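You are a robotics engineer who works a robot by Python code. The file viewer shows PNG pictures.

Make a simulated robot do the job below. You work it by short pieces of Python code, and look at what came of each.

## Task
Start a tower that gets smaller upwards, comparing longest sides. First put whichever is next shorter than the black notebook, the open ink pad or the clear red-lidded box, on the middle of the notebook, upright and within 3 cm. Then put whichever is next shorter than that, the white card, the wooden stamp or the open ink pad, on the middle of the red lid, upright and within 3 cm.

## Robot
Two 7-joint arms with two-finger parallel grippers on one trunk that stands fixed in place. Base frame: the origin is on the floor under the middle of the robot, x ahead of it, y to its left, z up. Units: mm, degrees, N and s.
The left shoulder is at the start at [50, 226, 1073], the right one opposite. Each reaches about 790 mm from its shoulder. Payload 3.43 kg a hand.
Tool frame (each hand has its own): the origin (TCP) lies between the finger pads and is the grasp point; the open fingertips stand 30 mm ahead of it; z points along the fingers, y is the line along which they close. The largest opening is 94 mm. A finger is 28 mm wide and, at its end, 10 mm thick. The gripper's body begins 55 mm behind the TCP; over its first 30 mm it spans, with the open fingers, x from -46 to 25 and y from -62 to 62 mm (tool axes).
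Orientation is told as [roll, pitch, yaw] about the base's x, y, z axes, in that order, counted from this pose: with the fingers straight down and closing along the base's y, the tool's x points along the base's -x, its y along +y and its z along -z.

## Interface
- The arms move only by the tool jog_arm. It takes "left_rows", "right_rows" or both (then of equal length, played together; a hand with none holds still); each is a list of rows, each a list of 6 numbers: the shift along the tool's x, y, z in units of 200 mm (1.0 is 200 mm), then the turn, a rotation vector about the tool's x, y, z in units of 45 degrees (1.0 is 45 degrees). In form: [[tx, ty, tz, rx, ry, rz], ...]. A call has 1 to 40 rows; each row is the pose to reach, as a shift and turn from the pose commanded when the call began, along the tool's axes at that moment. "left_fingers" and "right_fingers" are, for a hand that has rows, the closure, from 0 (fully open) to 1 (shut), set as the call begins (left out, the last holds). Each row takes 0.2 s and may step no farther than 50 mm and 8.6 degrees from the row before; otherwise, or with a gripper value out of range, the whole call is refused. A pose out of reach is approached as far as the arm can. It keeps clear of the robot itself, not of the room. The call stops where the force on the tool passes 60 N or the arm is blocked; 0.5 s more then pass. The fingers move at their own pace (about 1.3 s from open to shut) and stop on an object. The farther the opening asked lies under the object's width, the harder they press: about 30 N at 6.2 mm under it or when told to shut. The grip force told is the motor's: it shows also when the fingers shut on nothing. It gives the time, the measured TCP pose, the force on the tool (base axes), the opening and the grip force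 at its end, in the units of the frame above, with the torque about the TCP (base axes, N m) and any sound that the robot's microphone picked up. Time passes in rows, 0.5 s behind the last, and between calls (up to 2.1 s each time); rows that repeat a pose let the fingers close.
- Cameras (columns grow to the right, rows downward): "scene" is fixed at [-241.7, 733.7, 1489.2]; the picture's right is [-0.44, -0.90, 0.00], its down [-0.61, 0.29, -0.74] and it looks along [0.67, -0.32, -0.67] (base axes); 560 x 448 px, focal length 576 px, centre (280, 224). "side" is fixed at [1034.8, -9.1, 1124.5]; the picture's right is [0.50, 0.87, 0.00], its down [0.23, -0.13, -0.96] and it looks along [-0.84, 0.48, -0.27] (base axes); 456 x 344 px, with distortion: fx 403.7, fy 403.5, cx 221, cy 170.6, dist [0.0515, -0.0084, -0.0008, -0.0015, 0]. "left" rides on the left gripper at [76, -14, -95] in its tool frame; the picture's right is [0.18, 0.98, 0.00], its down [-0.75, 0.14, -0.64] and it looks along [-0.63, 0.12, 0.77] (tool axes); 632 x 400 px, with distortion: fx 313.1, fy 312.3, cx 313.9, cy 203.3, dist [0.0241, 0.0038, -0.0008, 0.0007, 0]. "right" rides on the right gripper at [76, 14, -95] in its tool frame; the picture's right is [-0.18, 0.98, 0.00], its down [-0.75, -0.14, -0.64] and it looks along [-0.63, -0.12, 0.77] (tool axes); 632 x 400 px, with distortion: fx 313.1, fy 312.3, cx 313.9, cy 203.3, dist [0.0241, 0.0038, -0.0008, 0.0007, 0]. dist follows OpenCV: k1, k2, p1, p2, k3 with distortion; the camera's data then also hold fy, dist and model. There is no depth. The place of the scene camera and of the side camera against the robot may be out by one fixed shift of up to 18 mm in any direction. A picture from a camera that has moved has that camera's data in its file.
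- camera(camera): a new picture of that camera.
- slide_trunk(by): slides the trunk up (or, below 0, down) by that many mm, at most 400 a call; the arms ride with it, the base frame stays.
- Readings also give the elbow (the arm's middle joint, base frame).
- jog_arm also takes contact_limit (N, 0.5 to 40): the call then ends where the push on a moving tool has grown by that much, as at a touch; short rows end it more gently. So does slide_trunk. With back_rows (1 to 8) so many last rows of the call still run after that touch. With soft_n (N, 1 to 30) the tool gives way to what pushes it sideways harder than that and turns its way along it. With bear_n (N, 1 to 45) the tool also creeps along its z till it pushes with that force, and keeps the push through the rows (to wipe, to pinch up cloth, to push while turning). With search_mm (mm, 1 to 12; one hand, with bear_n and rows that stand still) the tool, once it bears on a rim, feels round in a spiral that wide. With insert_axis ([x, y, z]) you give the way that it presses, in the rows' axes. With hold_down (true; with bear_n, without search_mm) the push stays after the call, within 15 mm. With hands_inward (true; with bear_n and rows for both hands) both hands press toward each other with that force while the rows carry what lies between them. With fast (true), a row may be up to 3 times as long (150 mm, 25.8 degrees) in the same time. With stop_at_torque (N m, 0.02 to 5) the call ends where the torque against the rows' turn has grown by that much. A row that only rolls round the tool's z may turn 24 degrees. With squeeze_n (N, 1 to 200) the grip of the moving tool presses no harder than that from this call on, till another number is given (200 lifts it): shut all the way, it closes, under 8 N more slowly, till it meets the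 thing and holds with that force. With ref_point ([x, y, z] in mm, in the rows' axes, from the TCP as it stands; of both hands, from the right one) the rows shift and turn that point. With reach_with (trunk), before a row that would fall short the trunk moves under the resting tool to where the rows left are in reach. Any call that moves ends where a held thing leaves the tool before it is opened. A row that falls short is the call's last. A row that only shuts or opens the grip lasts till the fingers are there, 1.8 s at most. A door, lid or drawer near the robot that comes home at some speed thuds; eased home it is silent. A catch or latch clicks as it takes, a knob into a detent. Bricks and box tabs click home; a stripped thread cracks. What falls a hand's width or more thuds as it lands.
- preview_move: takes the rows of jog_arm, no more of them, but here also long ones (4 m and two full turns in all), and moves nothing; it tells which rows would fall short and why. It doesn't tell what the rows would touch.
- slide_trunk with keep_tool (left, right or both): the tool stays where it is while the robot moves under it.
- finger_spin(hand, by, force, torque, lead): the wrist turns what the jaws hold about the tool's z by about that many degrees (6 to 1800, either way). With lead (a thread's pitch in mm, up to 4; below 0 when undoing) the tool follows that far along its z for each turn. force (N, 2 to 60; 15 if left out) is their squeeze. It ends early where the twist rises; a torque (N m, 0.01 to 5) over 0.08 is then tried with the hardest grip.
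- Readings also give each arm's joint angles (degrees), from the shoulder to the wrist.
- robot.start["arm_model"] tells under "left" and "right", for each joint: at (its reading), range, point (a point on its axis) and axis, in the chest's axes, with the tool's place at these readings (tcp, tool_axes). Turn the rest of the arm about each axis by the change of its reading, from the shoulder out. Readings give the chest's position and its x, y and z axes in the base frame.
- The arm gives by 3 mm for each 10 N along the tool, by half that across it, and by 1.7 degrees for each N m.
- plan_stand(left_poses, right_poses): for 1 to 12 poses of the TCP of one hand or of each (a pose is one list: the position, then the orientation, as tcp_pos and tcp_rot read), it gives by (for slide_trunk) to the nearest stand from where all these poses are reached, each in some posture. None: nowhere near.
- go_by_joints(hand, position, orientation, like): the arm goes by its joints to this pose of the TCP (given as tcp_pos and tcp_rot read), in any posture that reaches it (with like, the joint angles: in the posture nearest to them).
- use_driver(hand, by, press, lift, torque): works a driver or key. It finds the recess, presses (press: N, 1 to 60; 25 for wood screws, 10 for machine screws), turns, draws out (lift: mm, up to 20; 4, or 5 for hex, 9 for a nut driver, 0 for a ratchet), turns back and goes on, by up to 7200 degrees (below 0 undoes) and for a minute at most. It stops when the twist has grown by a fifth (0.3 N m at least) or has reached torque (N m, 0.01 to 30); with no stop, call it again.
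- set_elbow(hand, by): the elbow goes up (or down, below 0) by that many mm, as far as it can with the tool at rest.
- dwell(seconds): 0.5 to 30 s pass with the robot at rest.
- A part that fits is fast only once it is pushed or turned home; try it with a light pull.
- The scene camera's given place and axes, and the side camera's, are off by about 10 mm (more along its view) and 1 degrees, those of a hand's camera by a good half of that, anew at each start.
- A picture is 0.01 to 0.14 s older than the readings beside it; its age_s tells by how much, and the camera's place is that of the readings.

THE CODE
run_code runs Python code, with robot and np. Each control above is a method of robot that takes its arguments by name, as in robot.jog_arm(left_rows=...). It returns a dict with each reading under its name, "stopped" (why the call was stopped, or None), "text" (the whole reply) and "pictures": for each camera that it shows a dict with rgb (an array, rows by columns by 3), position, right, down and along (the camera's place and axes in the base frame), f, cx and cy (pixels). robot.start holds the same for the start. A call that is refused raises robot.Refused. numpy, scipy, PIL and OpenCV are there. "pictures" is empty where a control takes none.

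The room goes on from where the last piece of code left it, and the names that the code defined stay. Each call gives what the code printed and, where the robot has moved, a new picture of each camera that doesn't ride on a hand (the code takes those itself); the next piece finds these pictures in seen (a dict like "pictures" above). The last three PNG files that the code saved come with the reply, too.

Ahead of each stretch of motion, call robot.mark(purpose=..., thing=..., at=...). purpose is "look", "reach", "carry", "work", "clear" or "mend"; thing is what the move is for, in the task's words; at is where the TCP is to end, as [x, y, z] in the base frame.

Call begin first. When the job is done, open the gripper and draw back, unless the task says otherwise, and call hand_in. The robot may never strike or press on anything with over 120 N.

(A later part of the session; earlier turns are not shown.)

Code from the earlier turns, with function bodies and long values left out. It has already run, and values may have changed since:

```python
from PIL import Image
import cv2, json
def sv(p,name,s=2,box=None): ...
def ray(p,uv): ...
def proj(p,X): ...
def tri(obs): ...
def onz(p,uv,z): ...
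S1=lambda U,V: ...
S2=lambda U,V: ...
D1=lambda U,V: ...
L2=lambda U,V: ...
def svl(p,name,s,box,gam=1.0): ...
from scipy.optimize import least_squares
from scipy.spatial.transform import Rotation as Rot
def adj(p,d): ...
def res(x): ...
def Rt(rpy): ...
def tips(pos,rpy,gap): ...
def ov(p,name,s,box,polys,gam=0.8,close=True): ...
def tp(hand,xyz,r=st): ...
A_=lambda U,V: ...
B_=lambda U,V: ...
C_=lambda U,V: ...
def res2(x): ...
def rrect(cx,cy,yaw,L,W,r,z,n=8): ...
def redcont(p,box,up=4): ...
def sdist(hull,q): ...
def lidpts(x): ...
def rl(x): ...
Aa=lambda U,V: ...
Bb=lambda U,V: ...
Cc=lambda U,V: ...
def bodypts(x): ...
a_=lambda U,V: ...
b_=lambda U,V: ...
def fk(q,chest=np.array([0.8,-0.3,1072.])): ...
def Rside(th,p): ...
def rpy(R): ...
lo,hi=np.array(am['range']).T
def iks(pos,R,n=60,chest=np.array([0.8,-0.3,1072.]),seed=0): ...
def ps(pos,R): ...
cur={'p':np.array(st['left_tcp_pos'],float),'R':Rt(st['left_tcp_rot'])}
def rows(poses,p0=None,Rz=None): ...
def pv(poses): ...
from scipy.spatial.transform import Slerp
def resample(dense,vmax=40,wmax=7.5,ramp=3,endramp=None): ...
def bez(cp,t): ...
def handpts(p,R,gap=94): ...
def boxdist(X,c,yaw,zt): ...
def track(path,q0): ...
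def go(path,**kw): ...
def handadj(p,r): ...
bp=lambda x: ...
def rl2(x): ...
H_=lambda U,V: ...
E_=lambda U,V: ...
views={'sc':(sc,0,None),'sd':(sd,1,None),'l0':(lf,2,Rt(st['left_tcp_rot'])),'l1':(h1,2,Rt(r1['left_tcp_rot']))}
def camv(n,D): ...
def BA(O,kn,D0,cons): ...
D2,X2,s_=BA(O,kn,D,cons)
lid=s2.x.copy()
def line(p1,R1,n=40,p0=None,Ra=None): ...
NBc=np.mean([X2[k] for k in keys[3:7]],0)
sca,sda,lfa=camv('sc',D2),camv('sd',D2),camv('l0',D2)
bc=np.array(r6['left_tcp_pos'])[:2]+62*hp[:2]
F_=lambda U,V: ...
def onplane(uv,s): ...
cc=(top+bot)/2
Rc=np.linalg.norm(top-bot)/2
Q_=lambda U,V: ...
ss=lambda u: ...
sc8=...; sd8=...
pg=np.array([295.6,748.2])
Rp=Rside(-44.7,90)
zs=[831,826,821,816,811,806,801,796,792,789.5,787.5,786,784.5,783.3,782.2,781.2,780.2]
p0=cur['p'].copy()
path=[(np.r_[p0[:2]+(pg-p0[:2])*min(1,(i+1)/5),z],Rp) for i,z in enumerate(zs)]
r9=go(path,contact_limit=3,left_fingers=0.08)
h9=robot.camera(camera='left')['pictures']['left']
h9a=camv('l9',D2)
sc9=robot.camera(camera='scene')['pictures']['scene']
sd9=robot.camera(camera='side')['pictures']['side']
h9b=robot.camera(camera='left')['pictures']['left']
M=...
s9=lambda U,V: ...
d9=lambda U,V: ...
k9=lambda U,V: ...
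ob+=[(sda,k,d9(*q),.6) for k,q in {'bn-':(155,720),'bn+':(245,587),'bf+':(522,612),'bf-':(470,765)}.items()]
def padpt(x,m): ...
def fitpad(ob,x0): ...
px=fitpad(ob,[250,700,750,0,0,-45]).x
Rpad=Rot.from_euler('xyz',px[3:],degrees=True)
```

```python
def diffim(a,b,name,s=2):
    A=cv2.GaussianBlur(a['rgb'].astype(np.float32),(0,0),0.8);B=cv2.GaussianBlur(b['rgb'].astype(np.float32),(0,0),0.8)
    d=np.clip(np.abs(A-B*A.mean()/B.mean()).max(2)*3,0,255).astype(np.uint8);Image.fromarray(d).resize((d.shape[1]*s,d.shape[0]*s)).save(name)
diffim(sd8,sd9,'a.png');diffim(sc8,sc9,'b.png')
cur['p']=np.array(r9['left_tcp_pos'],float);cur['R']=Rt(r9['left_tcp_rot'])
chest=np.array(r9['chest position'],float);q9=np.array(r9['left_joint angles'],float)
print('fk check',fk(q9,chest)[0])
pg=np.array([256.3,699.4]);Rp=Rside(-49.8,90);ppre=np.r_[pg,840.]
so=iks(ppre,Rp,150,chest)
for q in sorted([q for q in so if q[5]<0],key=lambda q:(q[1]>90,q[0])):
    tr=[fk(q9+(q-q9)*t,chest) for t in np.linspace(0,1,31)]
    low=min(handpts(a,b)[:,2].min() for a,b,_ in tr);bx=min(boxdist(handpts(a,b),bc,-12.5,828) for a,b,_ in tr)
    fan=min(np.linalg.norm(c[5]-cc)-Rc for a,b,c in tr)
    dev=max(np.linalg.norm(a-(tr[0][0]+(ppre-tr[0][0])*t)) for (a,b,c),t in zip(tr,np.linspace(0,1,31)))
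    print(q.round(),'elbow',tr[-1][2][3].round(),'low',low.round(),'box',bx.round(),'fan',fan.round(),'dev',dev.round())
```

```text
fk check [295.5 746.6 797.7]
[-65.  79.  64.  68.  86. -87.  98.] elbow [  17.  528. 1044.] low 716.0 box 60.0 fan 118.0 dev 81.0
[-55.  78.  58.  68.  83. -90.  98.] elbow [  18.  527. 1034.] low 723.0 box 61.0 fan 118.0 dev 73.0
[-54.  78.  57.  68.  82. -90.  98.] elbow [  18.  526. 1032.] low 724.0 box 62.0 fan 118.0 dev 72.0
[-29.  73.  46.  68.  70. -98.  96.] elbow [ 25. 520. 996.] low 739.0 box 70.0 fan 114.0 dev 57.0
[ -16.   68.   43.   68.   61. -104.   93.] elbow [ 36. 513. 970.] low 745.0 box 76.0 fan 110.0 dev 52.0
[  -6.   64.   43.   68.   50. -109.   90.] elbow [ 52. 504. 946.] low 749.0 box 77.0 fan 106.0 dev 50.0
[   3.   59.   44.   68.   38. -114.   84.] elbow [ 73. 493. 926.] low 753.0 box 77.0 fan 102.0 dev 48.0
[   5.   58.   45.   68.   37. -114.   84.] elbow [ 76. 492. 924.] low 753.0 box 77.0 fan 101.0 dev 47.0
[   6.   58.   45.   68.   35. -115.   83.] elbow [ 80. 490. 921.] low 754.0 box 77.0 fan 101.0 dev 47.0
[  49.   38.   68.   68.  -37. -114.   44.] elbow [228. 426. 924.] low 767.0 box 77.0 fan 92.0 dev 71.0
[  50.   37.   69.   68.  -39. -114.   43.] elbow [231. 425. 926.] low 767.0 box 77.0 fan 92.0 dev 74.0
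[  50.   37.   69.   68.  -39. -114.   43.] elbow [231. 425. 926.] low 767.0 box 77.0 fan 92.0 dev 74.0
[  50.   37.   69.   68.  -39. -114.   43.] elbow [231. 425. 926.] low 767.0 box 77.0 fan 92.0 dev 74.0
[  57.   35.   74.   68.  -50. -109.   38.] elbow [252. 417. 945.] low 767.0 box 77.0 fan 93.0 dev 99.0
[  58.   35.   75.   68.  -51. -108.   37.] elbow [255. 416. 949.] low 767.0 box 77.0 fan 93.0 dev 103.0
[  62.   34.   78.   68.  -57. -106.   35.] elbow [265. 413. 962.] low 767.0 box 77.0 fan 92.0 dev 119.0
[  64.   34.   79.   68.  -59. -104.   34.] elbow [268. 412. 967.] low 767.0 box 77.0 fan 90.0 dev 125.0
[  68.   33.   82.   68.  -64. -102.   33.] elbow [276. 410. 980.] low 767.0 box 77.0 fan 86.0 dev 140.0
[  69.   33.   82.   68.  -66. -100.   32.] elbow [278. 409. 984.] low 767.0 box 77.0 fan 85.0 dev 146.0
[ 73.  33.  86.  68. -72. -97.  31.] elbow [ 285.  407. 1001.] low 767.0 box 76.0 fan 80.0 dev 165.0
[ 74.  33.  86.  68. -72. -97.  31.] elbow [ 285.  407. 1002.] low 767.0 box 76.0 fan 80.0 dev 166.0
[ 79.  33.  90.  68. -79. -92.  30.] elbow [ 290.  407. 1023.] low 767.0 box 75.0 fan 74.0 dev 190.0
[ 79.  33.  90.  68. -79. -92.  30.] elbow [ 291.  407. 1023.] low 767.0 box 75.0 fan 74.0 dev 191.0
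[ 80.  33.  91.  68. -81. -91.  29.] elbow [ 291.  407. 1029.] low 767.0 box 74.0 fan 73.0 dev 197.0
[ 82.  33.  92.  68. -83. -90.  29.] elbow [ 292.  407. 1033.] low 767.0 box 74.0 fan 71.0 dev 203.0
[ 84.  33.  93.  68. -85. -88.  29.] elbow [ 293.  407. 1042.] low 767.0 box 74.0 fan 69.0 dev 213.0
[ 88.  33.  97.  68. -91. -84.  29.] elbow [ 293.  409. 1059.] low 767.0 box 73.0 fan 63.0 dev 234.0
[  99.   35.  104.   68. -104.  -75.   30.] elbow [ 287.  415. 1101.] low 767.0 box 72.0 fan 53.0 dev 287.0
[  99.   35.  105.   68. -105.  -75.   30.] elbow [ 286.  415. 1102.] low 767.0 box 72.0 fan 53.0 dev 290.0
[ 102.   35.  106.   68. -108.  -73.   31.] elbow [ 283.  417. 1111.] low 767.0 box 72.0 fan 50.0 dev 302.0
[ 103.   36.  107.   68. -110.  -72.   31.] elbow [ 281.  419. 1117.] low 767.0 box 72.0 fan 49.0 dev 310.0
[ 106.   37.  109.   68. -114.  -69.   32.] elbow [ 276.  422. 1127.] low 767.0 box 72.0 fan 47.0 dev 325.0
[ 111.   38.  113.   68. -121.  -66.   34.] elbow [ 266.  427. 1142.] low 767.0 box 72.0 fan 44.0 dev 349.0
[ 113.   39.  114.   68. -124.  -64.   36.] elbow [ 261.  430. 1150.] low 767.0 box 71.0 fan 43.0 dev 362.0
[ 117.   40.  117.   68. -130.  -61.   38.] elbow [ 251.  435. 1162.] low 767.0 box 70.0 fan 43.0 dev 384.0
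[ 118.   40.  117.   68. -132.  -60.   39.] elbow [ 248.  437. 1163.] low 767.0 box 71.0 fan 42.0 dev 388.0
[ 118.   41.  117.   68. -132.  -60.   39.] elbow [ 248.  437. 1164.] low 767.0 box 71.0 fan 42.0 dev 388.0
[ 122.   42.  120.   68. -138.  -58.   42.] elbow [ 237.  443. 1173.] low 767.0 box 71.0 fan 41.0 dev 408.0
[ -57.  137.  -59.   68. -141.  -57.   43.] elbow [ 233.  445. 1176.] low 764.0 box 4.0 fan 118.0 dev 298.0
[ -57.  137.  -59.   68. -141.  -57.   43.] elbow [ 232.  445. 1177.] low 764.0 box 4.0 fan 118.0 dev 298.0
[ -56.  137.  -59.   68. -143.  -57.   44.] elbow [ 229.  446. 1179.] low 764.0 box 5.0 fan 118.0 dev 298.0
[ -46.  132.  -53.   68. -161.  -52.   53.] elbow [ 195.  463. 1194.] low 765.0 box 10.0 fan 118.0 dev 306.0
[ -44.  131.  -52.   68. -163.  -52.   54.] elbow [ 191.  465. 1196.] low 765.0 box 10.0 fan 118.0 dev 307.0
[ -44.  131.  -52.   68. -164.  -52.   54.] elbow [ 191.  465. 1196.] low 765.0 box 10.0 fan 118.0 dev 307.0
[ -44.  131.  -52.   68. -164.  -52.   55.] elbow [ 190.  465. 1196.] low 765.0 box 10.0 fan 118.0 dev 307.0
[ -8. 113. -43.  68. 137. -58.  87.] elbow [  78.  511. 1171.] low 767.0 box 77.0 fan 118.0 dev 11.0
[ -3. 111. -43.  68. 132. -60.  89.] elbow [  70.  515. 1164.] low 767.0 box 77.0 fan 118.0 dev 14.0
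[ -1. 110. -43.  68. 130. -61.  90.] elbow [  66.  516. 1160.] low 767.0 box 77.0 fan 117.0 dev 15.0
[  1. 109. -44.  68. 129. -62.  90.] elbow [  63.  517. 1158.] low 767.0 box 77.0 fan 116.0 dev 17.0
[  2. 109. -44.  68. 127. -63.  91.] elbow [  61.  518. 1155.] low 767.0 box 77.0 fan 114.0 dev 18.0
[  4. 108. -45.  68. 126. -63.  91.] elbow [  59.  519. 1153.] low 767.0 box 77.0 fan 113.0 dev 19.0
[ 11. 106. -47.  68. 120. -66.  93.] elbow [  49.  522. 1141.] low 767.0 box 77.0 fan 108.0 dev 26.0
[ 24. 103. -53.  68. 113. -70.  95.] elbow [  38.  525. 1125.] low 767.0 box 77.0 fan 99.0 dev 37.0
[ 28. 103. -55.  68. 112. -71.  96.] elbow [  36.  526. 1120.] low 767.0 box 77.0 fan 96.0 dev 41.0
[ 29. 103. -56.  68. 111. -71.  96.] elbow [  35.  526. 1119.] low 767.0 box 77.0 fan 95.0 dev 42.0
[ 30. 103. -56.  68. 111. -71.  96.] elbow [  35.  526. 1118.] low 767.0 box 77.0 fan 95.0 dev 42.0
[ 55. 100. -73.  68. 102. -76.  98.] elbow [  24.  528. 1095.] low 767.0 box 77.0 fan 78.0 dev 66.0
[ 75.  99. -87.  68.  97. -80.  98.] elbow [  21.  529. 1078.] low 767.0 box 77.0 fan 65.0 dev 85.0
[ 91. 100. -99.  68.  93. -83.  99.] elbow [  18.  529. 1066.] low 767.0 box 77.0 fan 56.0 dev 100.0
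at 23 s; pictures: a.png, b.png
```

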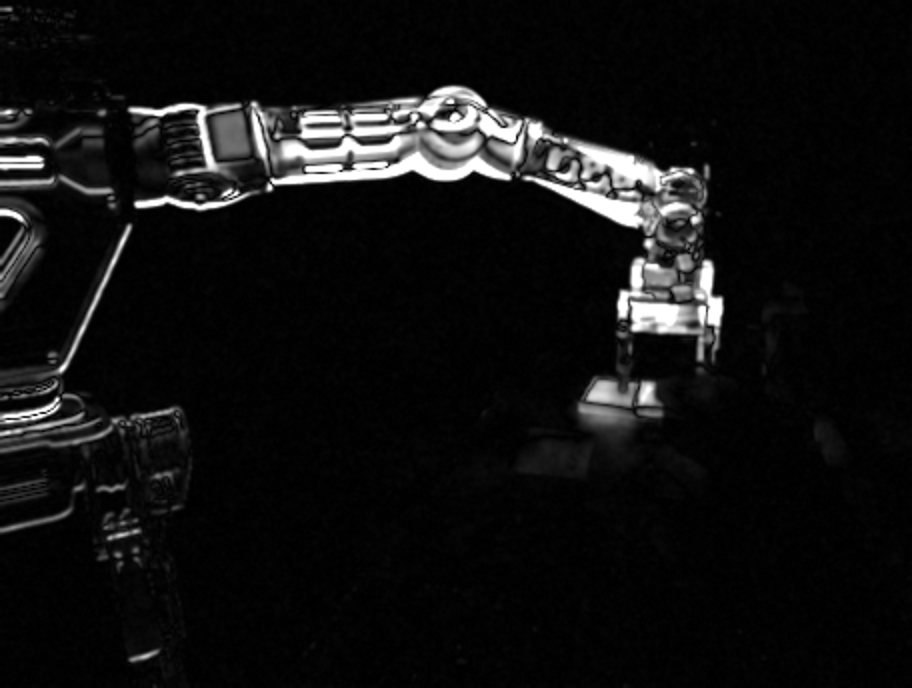

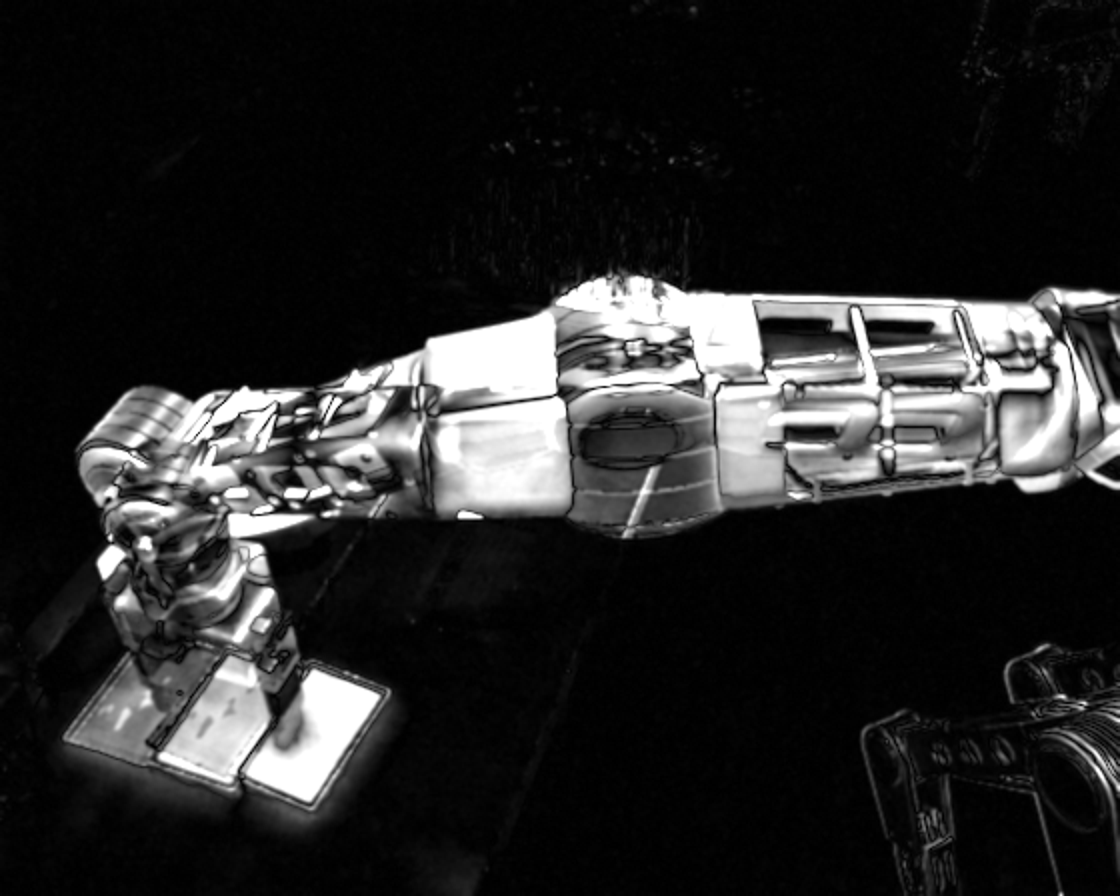

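```python
def arc(cp,R1,Ra=None,n=101,**kw):
    Ra=cur['R'] if Ra is None else Ra
    s=Slerp([0,1],Rot.from_matrix([Ra,R1]));return resample([(bez(cp,t),s(t).as_matrix()) for t in np.linspace(0,1,n)],**kw)
pre2=np.r_[pg,812.];g2=np.r_[pg,783.]
A=arc([cur['p'],cur['p']+[-3,-4,25],pre2+[0,0,22],pre2],Rp,vmax=20,ramp=1,endramp=1)
print(len(A),pv(A+[(g2,Rp)]))
nn=np.array([np.cos(np.radians(40.2)),np.sin(np.radians(40.2))])
Tp=np.r_[bc-22*nn,861.]
Bp=arc([g2,g2+[0,0,110],Tp+[-90,-10,45],Tp+[0,0,15]],Rp,Ra=Rp,vmax=30,ramp=2,endramp=2)
print(Tp,len(Bp),pv(A+[(g2,Rp)]+Bp+[(Tp,Rp)]))
```

```text
5 every row is in reach
[466.1 639.6 861. ] 12 left hand would fall short: row 18, 19 (row 18: joint 1, 5 at its end (1 is at the shoulder); short by 6.0 mm and 0.0 degrees; another posture of the arm reaches the last pose; with reach_with the robot looks for a place from which the rows are in reach)
at 23 s; pictures: scene, side
```

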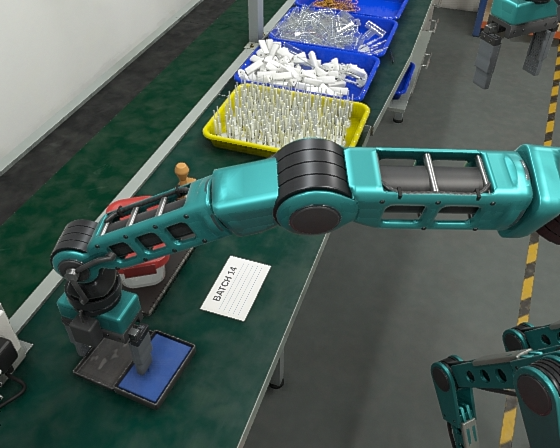

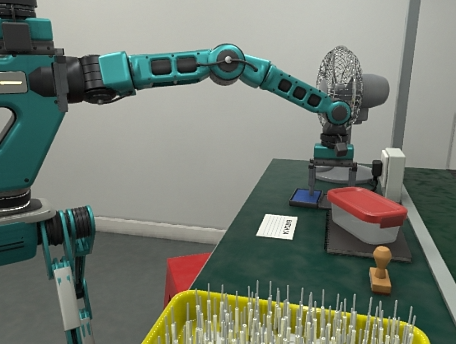

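```python
def best(pos,R,chest,q0,lo_=lo,hi_=hi):
    from scipy.optimize import minimize
    def c(x):
        a,b,_=fk(x[:7],chest);return np.r_[a-pos,200*Rot.from_matrix(b@R.T).as_rotvec()]
    s=minimize(lambda x:-x[7],np.r_[q0,0],constraints=[{'type':'eq','fun':c},{'type':'ineq','fun':lambda x:np.r_[x[:7]-lo_-x[7],hi_-x[:7]-x[7]]}],method='SLSQP',options={'maxiter':200})
    return s.x.round(),np.abs(c(s.x)).max().round(2)
for offs in(22,28,34):
  for dz in(0,-50,-100):
    T_=np.r_[bc-offs*nn,861.];ch=np.array([0,0,1072.+dz])
    print(offs,dz,'same branch',*best(T_,Rp,ch,[-64,135,-10,30,160,-75,60]),'| other',*best(T_,Rp,ch,[75,52,-50,30,100,-90,70]))
for hd in(-45,-35,-60):
    print(hd,pv(A+[(g2,Rp)]+arc([g2,g2+[0,0,110],Tp+[-90,-10,45],Tp+[0,0,15]],Rside(hd,90),Ra=Rp,vmax=30,ramp=2,endramp=2)+[(Tp,Rside(hd,90))]))
```

```text
22 0 same branch [-72. 133.  -0.  31. 166. -73.  89.  -6.] 0.0 | other [ 89.  60. -95.  30.  95. -87. 101.  28.] 0.0
22 -50 same branch [-65. 133.  -0.  30. 162. -78.  90.   1.] 0.0 | other [ 104.   58. -120.   30.  109.  -88.  100.   27.] 0.0
22 -100 same branch [-62. 134.   0.  25. 160. -86.  90.   4.] 0.0 | other [ 111.   55. -125.   25.  111.  -93.   97.   22.] 0.0
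28 0 same branch [-68. 132.  -0.  36. 163. -71.  91.  -2.] 0.0 | other [  97.   61. -114.   36.  107.  -82.  103.   33.] 0.0
28 -50 same branch [-61. 132.  -0.  35. 158. -76.  92.   5.] 0.0 | other [ 106.   61. -120.   35.  107.  -88.  103.   27.] 0.0
28 -100 same branch [-57. 133.   1.  31. 155. -83.  92.   9.] 0.0 | other [ 113.   58. -125.   31.  109.  -93.  101.   22.] 0.0
34 0 same branch [-65. 131.  -0.  40. 160. -69.  92.   1.] 0.0 | other [  98.   64. -114.   40.  105.  -82.  105.   33.] 0.0
34 -50 same branch [-58. 132.  -0.  40. 155. -74.  94.   8.] 0.0 | other [ 107.   63. -119.   40.  106.  -87.  105.   28.] 0.0
34 -100 same branch [-54. 132.   2.  36. 152. -81.  94.  12.] 0.0 | other [ 115.   60. -125.   36.  107.  -93.  103.   22.] 0.0
-45 left hand would fall short: row 18, 19 (row 18: joint 1, 5 at its end (1 is at the shoulder); short by 6.0 mm and 0.0 degrees; another posture of the arm reaches the last pose; with reach_with the robot looks for a place from which the rows are in reach)
-35 left hand would fall short: row 18, 19 (row 18: joint 1, 5 at its end (1 is at the shoulder); short by 5.0 mm and 0.0 degrees; another posture of the arm reaches the last pose; with reach_with the robot looks for a place from which the rows are in reach)
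-60 left hand would fall short: row 18, 19 (row 18: joint 1, 5 at its end (1 is at the shoulder); short by 6.0 mm and 0.0 degrees; another posture of the arm reaches the last pose; with reach_with the robot looks for a place from which the rows are in reach)
at 23 s; pictures: scene, side
```

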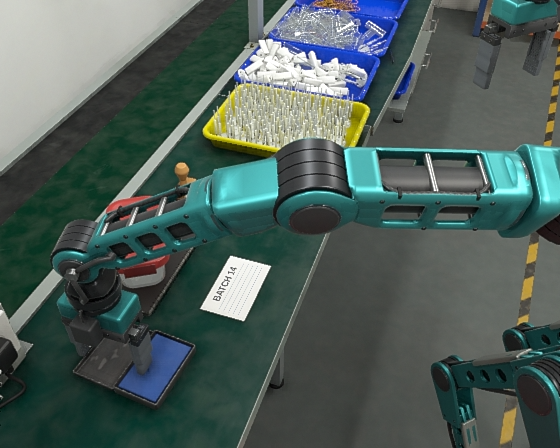

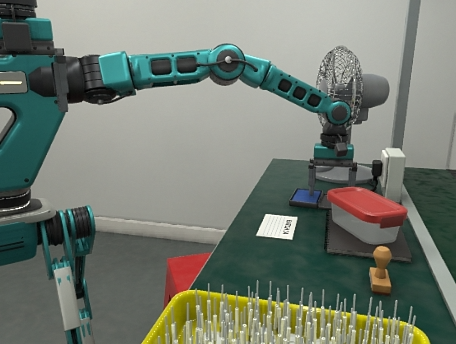

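```python
pre2=np.r_[pg,818.]
A=arc([cur['p'],cur['p']+[-3,-4,26],pre2+[4,5,10],pre2],Rp,vmax=18,ramp=1,endramp=1)
t_=pv(A);print(t_);assert t_.startswith('every')
robot.mark(purpose='mend',thing='the open ink pad',at=[float(v) for v in pre2])
r10=go(A)
if r10['stopped'] is None and 'out of reach' not in r10['text']:
    robot.mark(purpose='reach',thing='the open ink pad',at=[float(v) for v in pre2])
    r11=robot.slide_trunk(by=-100,keep_tool='left')
    print('\n'.join(l for l in r11['text'].split('\n') if not l.startswith(('right','chest axes'))),r11['stopped'])
    h11=robot.camera(camera='left')['pictures']['left'];views['l11']=(h11,2,Rt(r11['left_tcp_rot']))
    pxh=np.array([255.1,700.1,749.5,0,0,-49.8])
    ov(camv('l11',D2),'h11.png',2,(0,0,632,400),[np.array([padpt(pxh,M[k]) for k in('bn-','bn+','bf+','bf-')]),np.array([padpt(pxh,M[k]) for k in('un-','un+','uf+','uf-')])])
```

```text
every row is in reach
time: 24.5
left_tcp_pos: [255.4, 699.1, 818.1]
left_tcp_rot: [-0.1, 0.1, 130.4]
left_contact_force: [-0.8, -0.8, 0.7]
left_moment: [0.02, 0.01, 0.03]
left_finger_gap: 87.0
left_gripper_force: 0.1
left_joint angles: [-13.8, 110.8, -40.6, 67.0, 139.3, -54.8, 85.3]
left_elbow: [89.4, 516.3, 1163.9]
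left joints allow a turn about the tool's z of: [260.0, -100.0]
trunk travel left (down, up): [-100.0, 167.0]
chest position: [0.2, -0.6, 1074.3]
stopped None
time: 26.7
left_tcp_pos: [254.0, 699.5, 819.2]
left_tcp_rot: [-0.1, 0.1, 130.3]
left_contact_force: [0.6, 0.6, 0.0]
left_moment: [0.0, 0.03, -0.03]
left_finger_gap: 87.0
left_gripper_force: 0.1
left_joint angles: [-5.5, 121.9, -45.3, 68.0, 144.6, -64.9, 83.0]
left_elbow: [78.5, 492.5, 1118.5]
trunk travel left (down, up): [0.0, 267.0]
chest position: [-0.5, -0.2, 972.3] None
at 27 s; pictures: scene, side, h11.png
```

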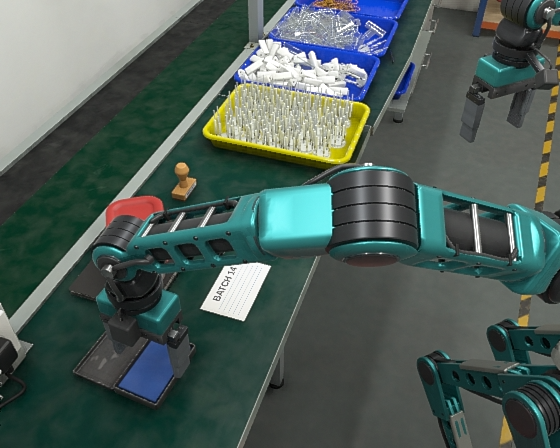

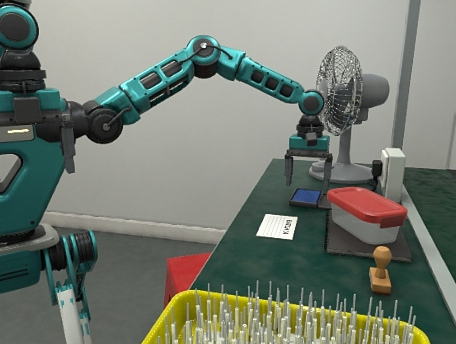

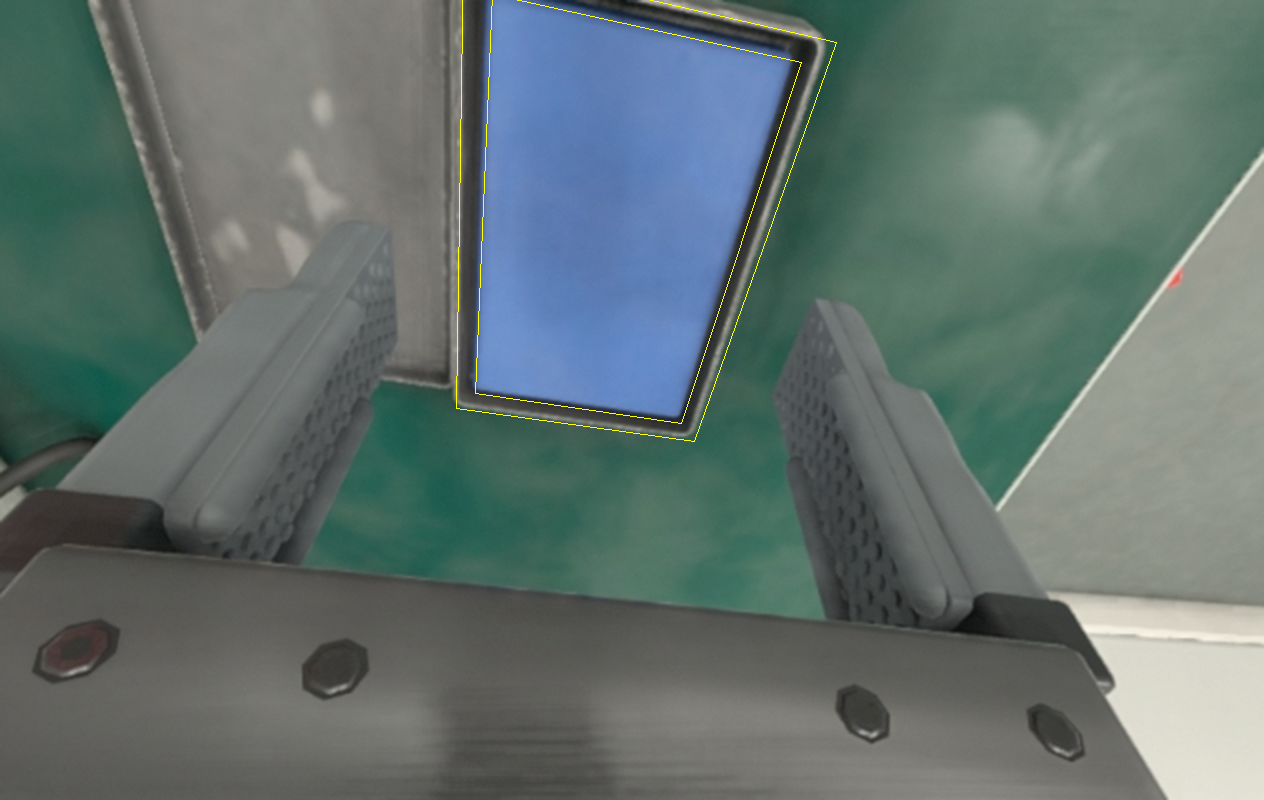

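```python
cur['p']=np.array(r11['left_tcp_pos'],float);cur['R']=Rt(r11['left_tcp_rot'])
pg=np.array([256.6,700.2]);g2=np.r_[pg,783.]
zs=[815,810,805,800,796,792.5,790,788,786.4,785,783.8,782.6,781.5,780.4,779.4]
p0=cur['p'].copy()
path=[(np.r_[p0[:2]+(pg-p0[:2])*min(1,(i+1)/4),z],Rp) for i,z in enumerate(zs)]
Tp=np.r_[bc-24*nn,860.]
Bp=arc([g2,g2+[0,0,110],Tp+[-90,-10,45],Tp+[0,0,15]],Rp,Ra=Rp,vmax=30,ramp=2,endramp=2)
t_=pv(path+Bp+[(Tp,Rp),(Tp+[-10,-10,60],Rp)]);print(t_)
assert t_.startswith('every')
robot.mark(purpose='reach',thing='the open ink pad',at=[float(v) for v in g2])
r12=go(path,contact_limit=3)
h12=robot.camera(camera='left')['pictures']['left'];sv(h12,'h12.png',2)
sd12=robot.camera(camera='side')['pictures']['side'];svl(sd12,'b.png',11,(265,135,365,225),0.7)
```

```text
every row is in reach
time: 29.8
left_tcp_pos: [257.4, 700.4, 784.6]
left_tcp_rot: [-0.1, 0.1, 130.3]
left_contact_force: [-0.3, 0.6, 1.4]
left_moment: [0.01, 0.0, 0.0]
left_finger_gap: 86.8
left_gripper_force: 0.1
left_joint angles: [-4.5, 116.6, -43.5, 68.0, 138.5, -62.9, 86.0]
left_elbow: [73.3, 503.4, 1096.4]
left joints allow a turn about the tool's z of: [260.0, -100.0]
trunk travel left (down, up): [0.0, 267.0]
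chest position: [-0.4, -0.1, 972.4]
stopped in row 13 (left hand): the force on the tool changed by as much as was asked; the commanded pose now lies on the row's line, as far along as the tool got
stopped stopped in row 13 (left hand): the force on the tool changed by as much as was asked; the commanded pose now lies on the row's line, as far along as the tool got
at 30 s; pictures: scene, side, h12.png, b.png
```

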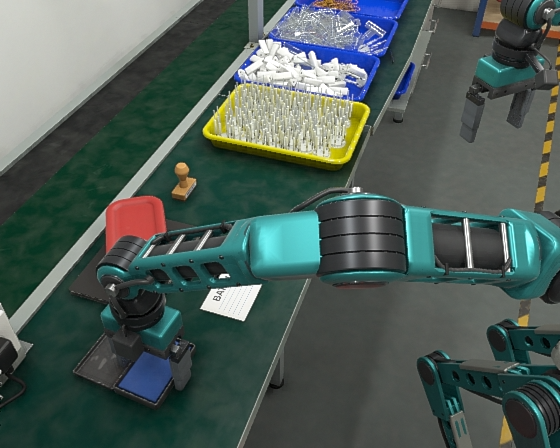

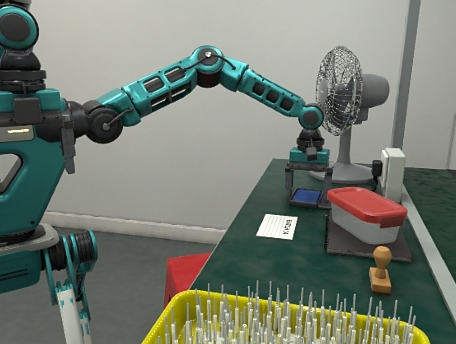

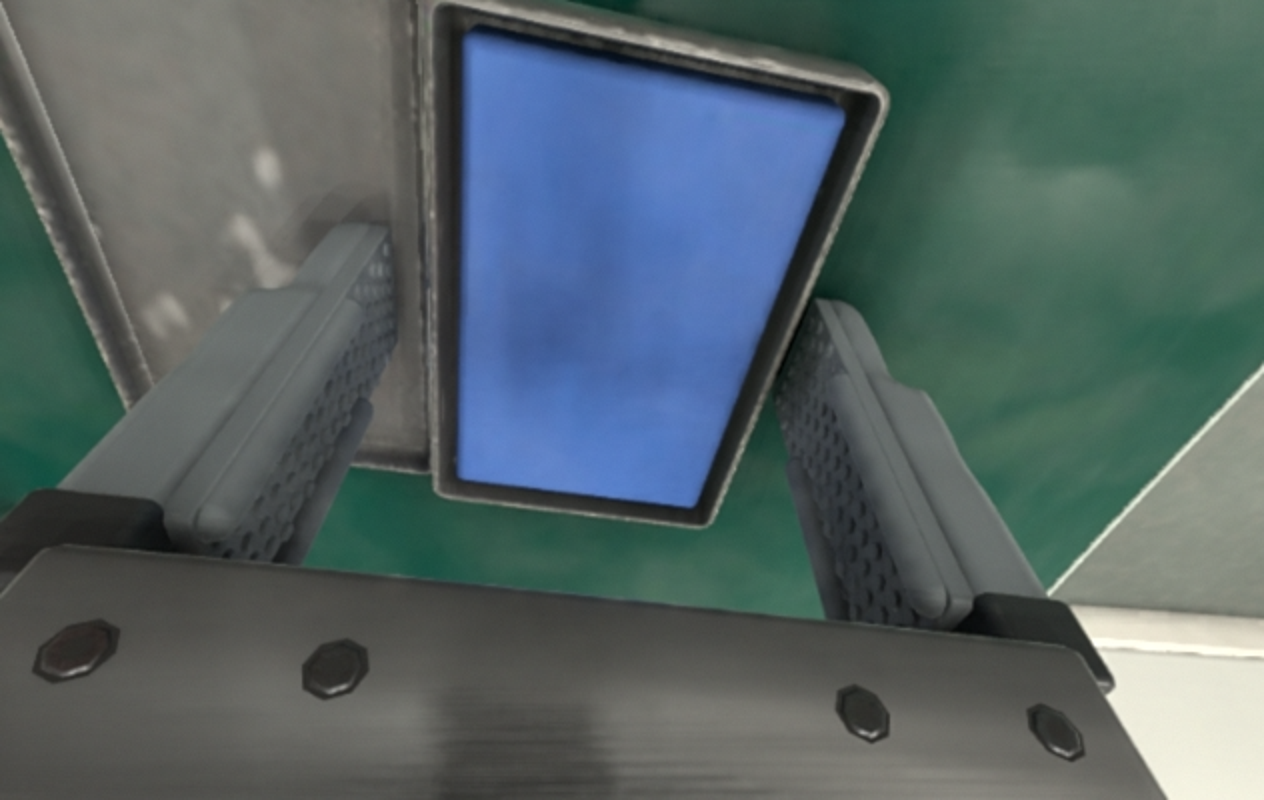

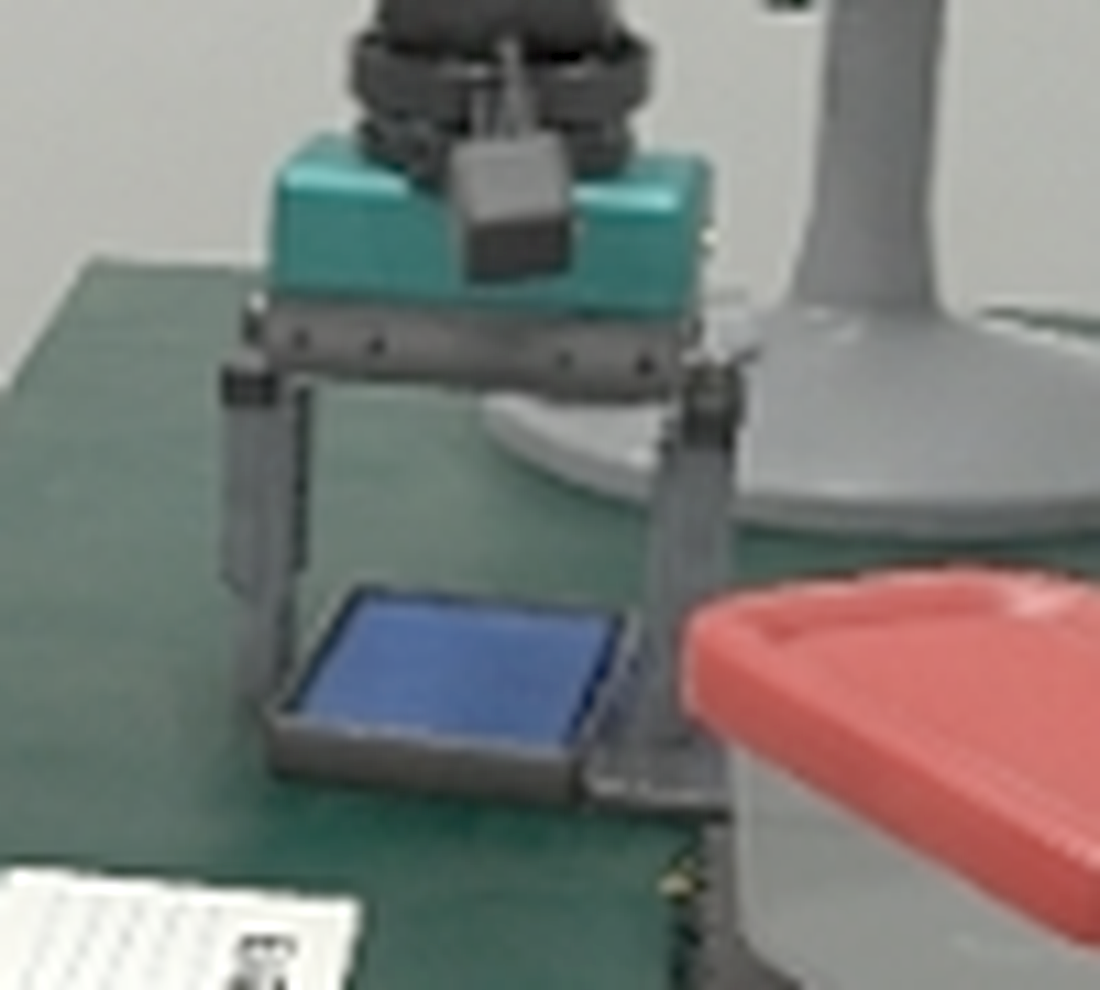

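```python
cur['R']=Rp
robot.mark(purpose='reach',thing='the open ink pad',at=[257.4,700.4,785.0])
r13=go([(cur['p']+[0,0,0.6],Rp)]*4,left_fingers=1)
h13=robot.camera(camera='left')['pictures']['left'];sv(h13,'h13.png',2)
```

```text
time: 30.9
left_tcp_pos: [257.7, 700.7, 784.4]
left_tcp_rot: [0.0, 0.2, 130.4]
left_contact_force: [0.0, -0.8, 0.9]
left_mean force: [-0.43, -0.44, 0.79]
left_moment: [0.15, -0.06, 0.01]
left_finger_gap: 75.1
left_gripper_force: 29.8
left_joint angles: [-4.8, 116.3, -43.0, 67.3, 138.4, -63.4, 85.9]
left_elbow: [74.6, 505.3, 1093.2]
left joints allow a turn about the tool's z of: [260.0, -100.0]
trunk travel left (down, up): [0.0, 267.0]
chest position: [-0.4, -0.2, 972.4]
stopped None
at 31 s; pictures: scene, side, h13.png
```

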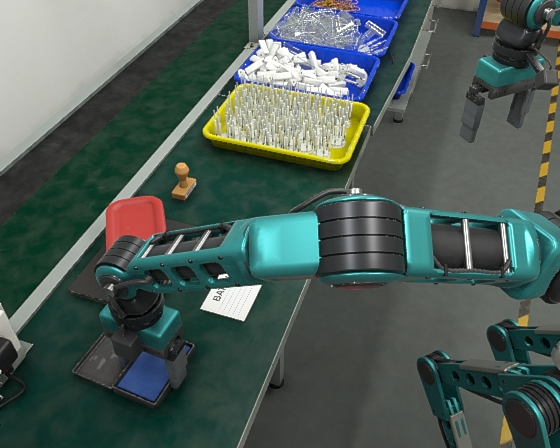

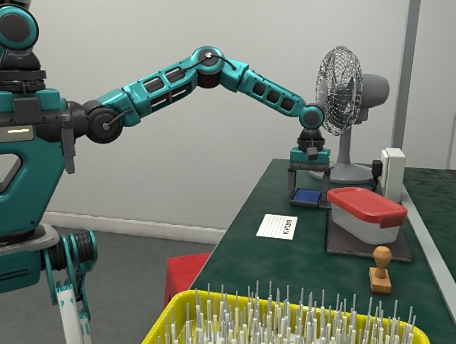

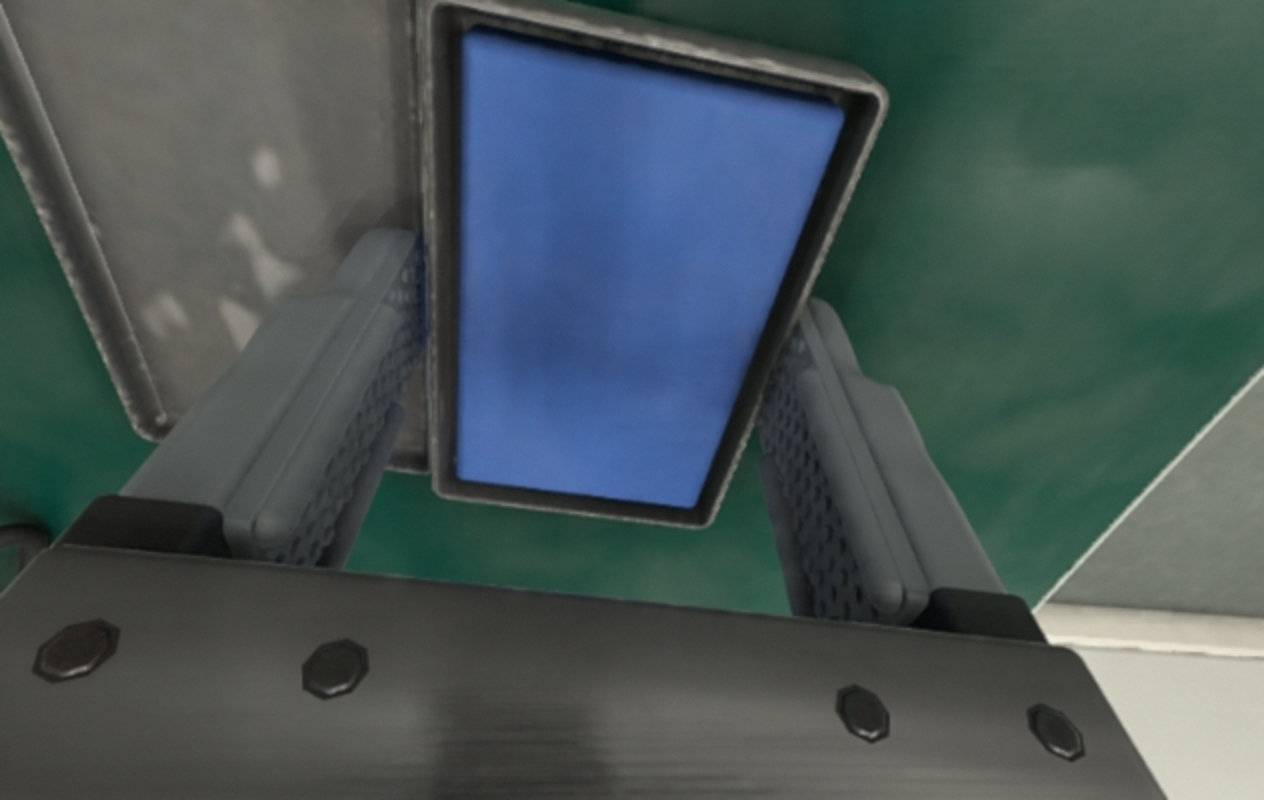

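```python
robot.mark(purpose='carry',thing='the open ink pad',at=[float(v) for v in Tp])
p0=cur['p'].copy()
r14=go([(p0+[0,0,d],Rp) for d in (3,9,17,23,26)])
h14=robot.camera(camera='left')['pictures']['left'];sv(h14,'h14.png',2)
sd14=robot.camera(camera='side')['pictures']['side'];svl(sd14,'b.png',11,(265,135,365,225),0.7)
```

```text
time: 32.3
left_tcp_pos: [259.0, 701.6, 810.2]
left_tcp_rot: [0.4, 0.3, 130.4]
left_contact_force: [-0.3, -0.3, 0.1]
left_moment: [-0.02, 0.01, -0.03]
left_finger_gap: 75.1
left_gripper_force: 29.6
left_joint angles: [-3.1, 118.4, -42.8, 66.7, 138.9, -67.0, 85.6]
left_elbow: [70.2, 499.1, 1103.6]
left joints allow a turn about the tool's z of: [270.0, -100.0]
trunk travel left (down, up): [0.0, 267.0]
chest position: [-0.4, -0.0, 972.4]
stopped None
at 32 s; pictures: scene, side, h14.png, b.png
```

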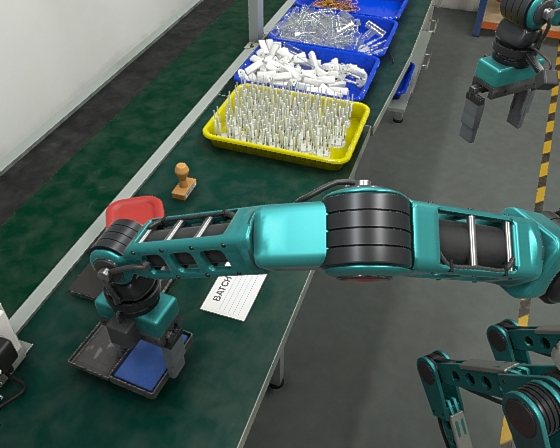

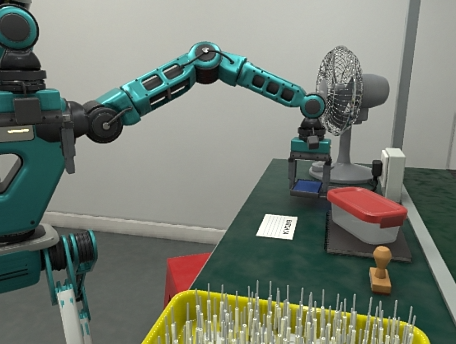

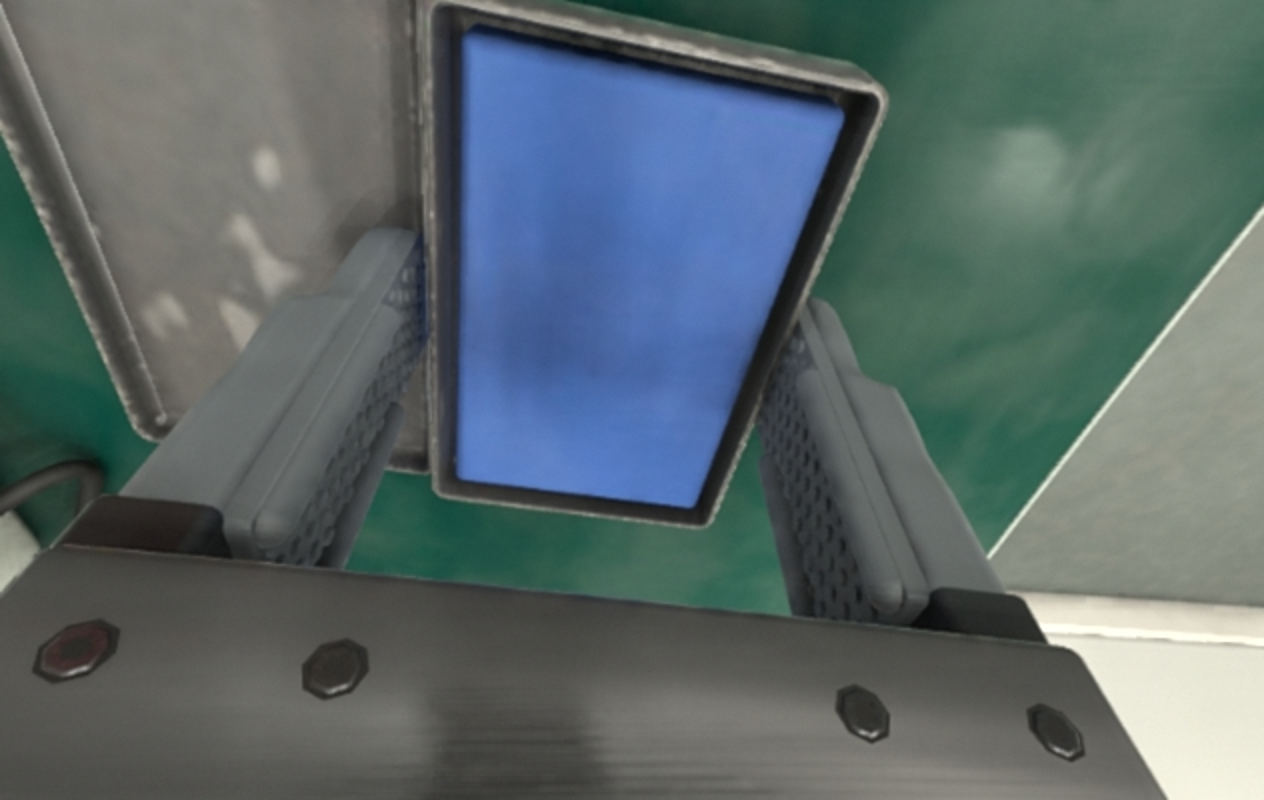

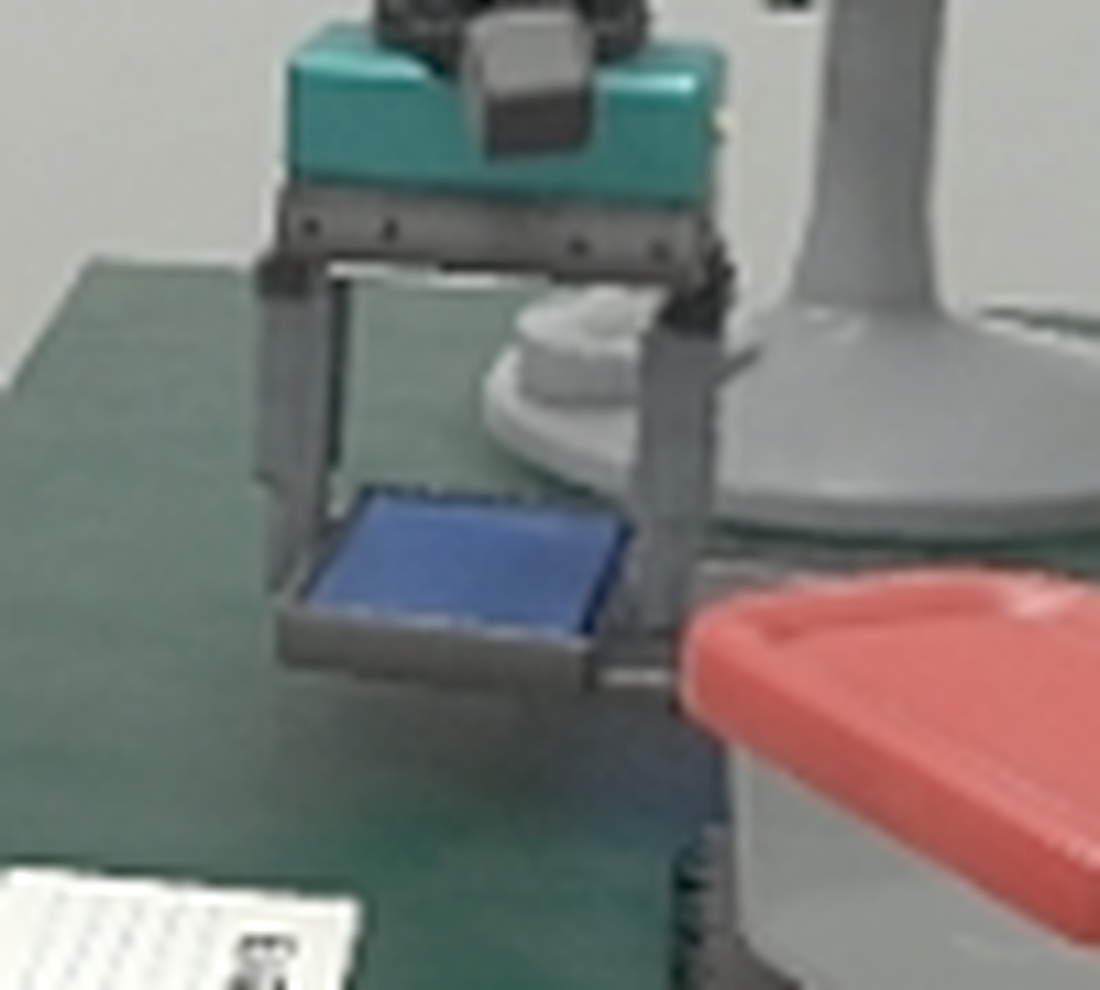

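```python
sc14=robot.camera(camera='scene')['pictures']['scene']
cS=redcont(sd14,(320,180,415,232));cC=redcont(sc14,(95,190,175,225));cC=cC[cC[:,1]<212]
def lp(x): return lidpts(np.r_[x[:3],lid[3:6],x[3],x[3]-16.4])
sB=least_squares(lambda x:np.r_[sdist(proj(sda,lp(x)),cS),sdist(proj(sca,lp(x)),cC)],[483,654,-12,827],loss='cauchy',f_scale=0.5,diff_step=1e-4)
print('lid',sB.x,'from grip',bc,'notebook',NBc)
lc=(sB.x[:2]+bc)/2
Tp=np.r_[lc-21*nn,861.];above=Tp+[0,0,14]
s0=cur['p'].copy()
dense=[(bez([s0,s0+[-6,-4,85],s0+[10,-10,105],Tp+[-110,10,30],above+[-6,0,16],above],t),Rp) for t in np.linspace(0,1,101)]
path=resample(dense,vmax=26,ramp=2,endramp=3)
def padcloud(p,R):
    L=np.array([[a,-n,34.4] for a in np.linspace(-56,56,9) for n in np.linspace(-38,107,11)]);return L@R.T+p
print(padcloud(s0,Rp)[[0,10,-11,-1]])
for p,R in path:
    print(p,'pad to box',boxdist(padcloud(p,R),lc,-12.5,827).round(),'fan',(np.linalg.norm(p+[0,0,190]-cc)-Rc).round())
print(pv(path+[(Tp,Rp),(Tp-[0,0,4],Rp)]))
```

```text
lid [481.9 653.4 -12.7 828.8] from grip [482.9 653.8] notebook [485.7 658.  759. ]
[[192.2 718.6 776.8]
 [303.  812.2 776.8]
 [264.5 633.1 776.8]
 [375.3 726.7 776.8]]
[256.9 700.  819.4] pad to box 34.0 fan 130.0
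[256.5 699.  835.8] pad to box 34.0 fan 131.0
[259.1 696.2 860.2] pad to box 31.0 fan 137.0
[270.  690.6 881.2] pad to box 27.0 fan 151.0
[290.2 682.5 892.5] pad to box 31.0 fan 171.0
[313.2 674.5 896.2] pad to box 35.0 fan 192.0
[336.8 667.2 896.6] pad to box 35.0 fan 212.0
[360.5 660.5 895.3] pad to box 34.0 fan 232.0
[384.4 654.5 893.1] pad to box 32.0 fan 251.0
[408.4 649.2 890.2] pad to box 29.0 fan 271.0
[432.4 644.6 886.6] pad to box 25.0 fan 291.0
[450.3 641.8 883. ] pad to box 22.0 fan 306.0
[461.9 640.4 879. ] pad to box 18.0 fan 315.0
[466.4 640.  875. ] pad to box 14.0 fan 318.0
every row is in reach
at 32 s; pictures: scene, side
```

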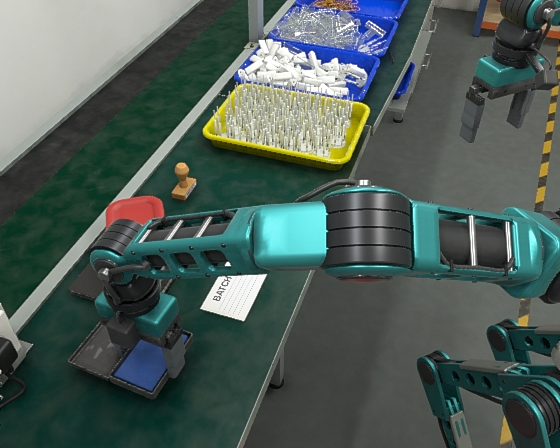

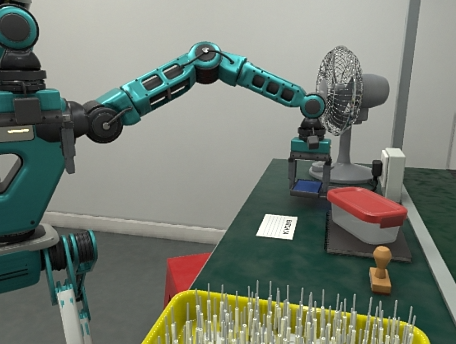

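```python
robot.mark(purpose='carry',thing='the open ink pad',at=[float(v) for v in Tp])
r15=go(path)
h15=robot.camera(camera='left')['pictures']['left'];sv(h15,'h15.png',2)
sd15=robot.camera(camera='side')['pictures']['side'];svl(sd15,'b.png',8,(305,140,430,270),0.8)
sc15=robot.camera(camera='scene')['pictures']['scene'];svl(sc15,'a.png',6,(55,140,215,325),0.8)
```

```text
time: 35.6
left_tcp_pos: [468.1, 638.7, 876.5]
left_tcp_rot: [0.4, 0.3, 130.3]
left_contact_force: [-1.0, -0.4, -1.2]
left_moment: [-0.01, 0.02, 0.0]
left_finger_gap: 75.1
left_gripper_force: 29.4
left_joint angles: [-64.6, 131.9, 18.8, 19.9, 143.9, -91.0, 91.6]
left_elbow: [246.7, 449.2, 1048.3]
left joints allow a turn about the tool's z of: [260.0, -80.0]
trunk travel left (down, up): [0.0, 267.0]
chest position: [-0.2, -0.4, 975.5]
stopped None
at 36 s; pictures: scene, side, h15.png, b.png, a.png
```

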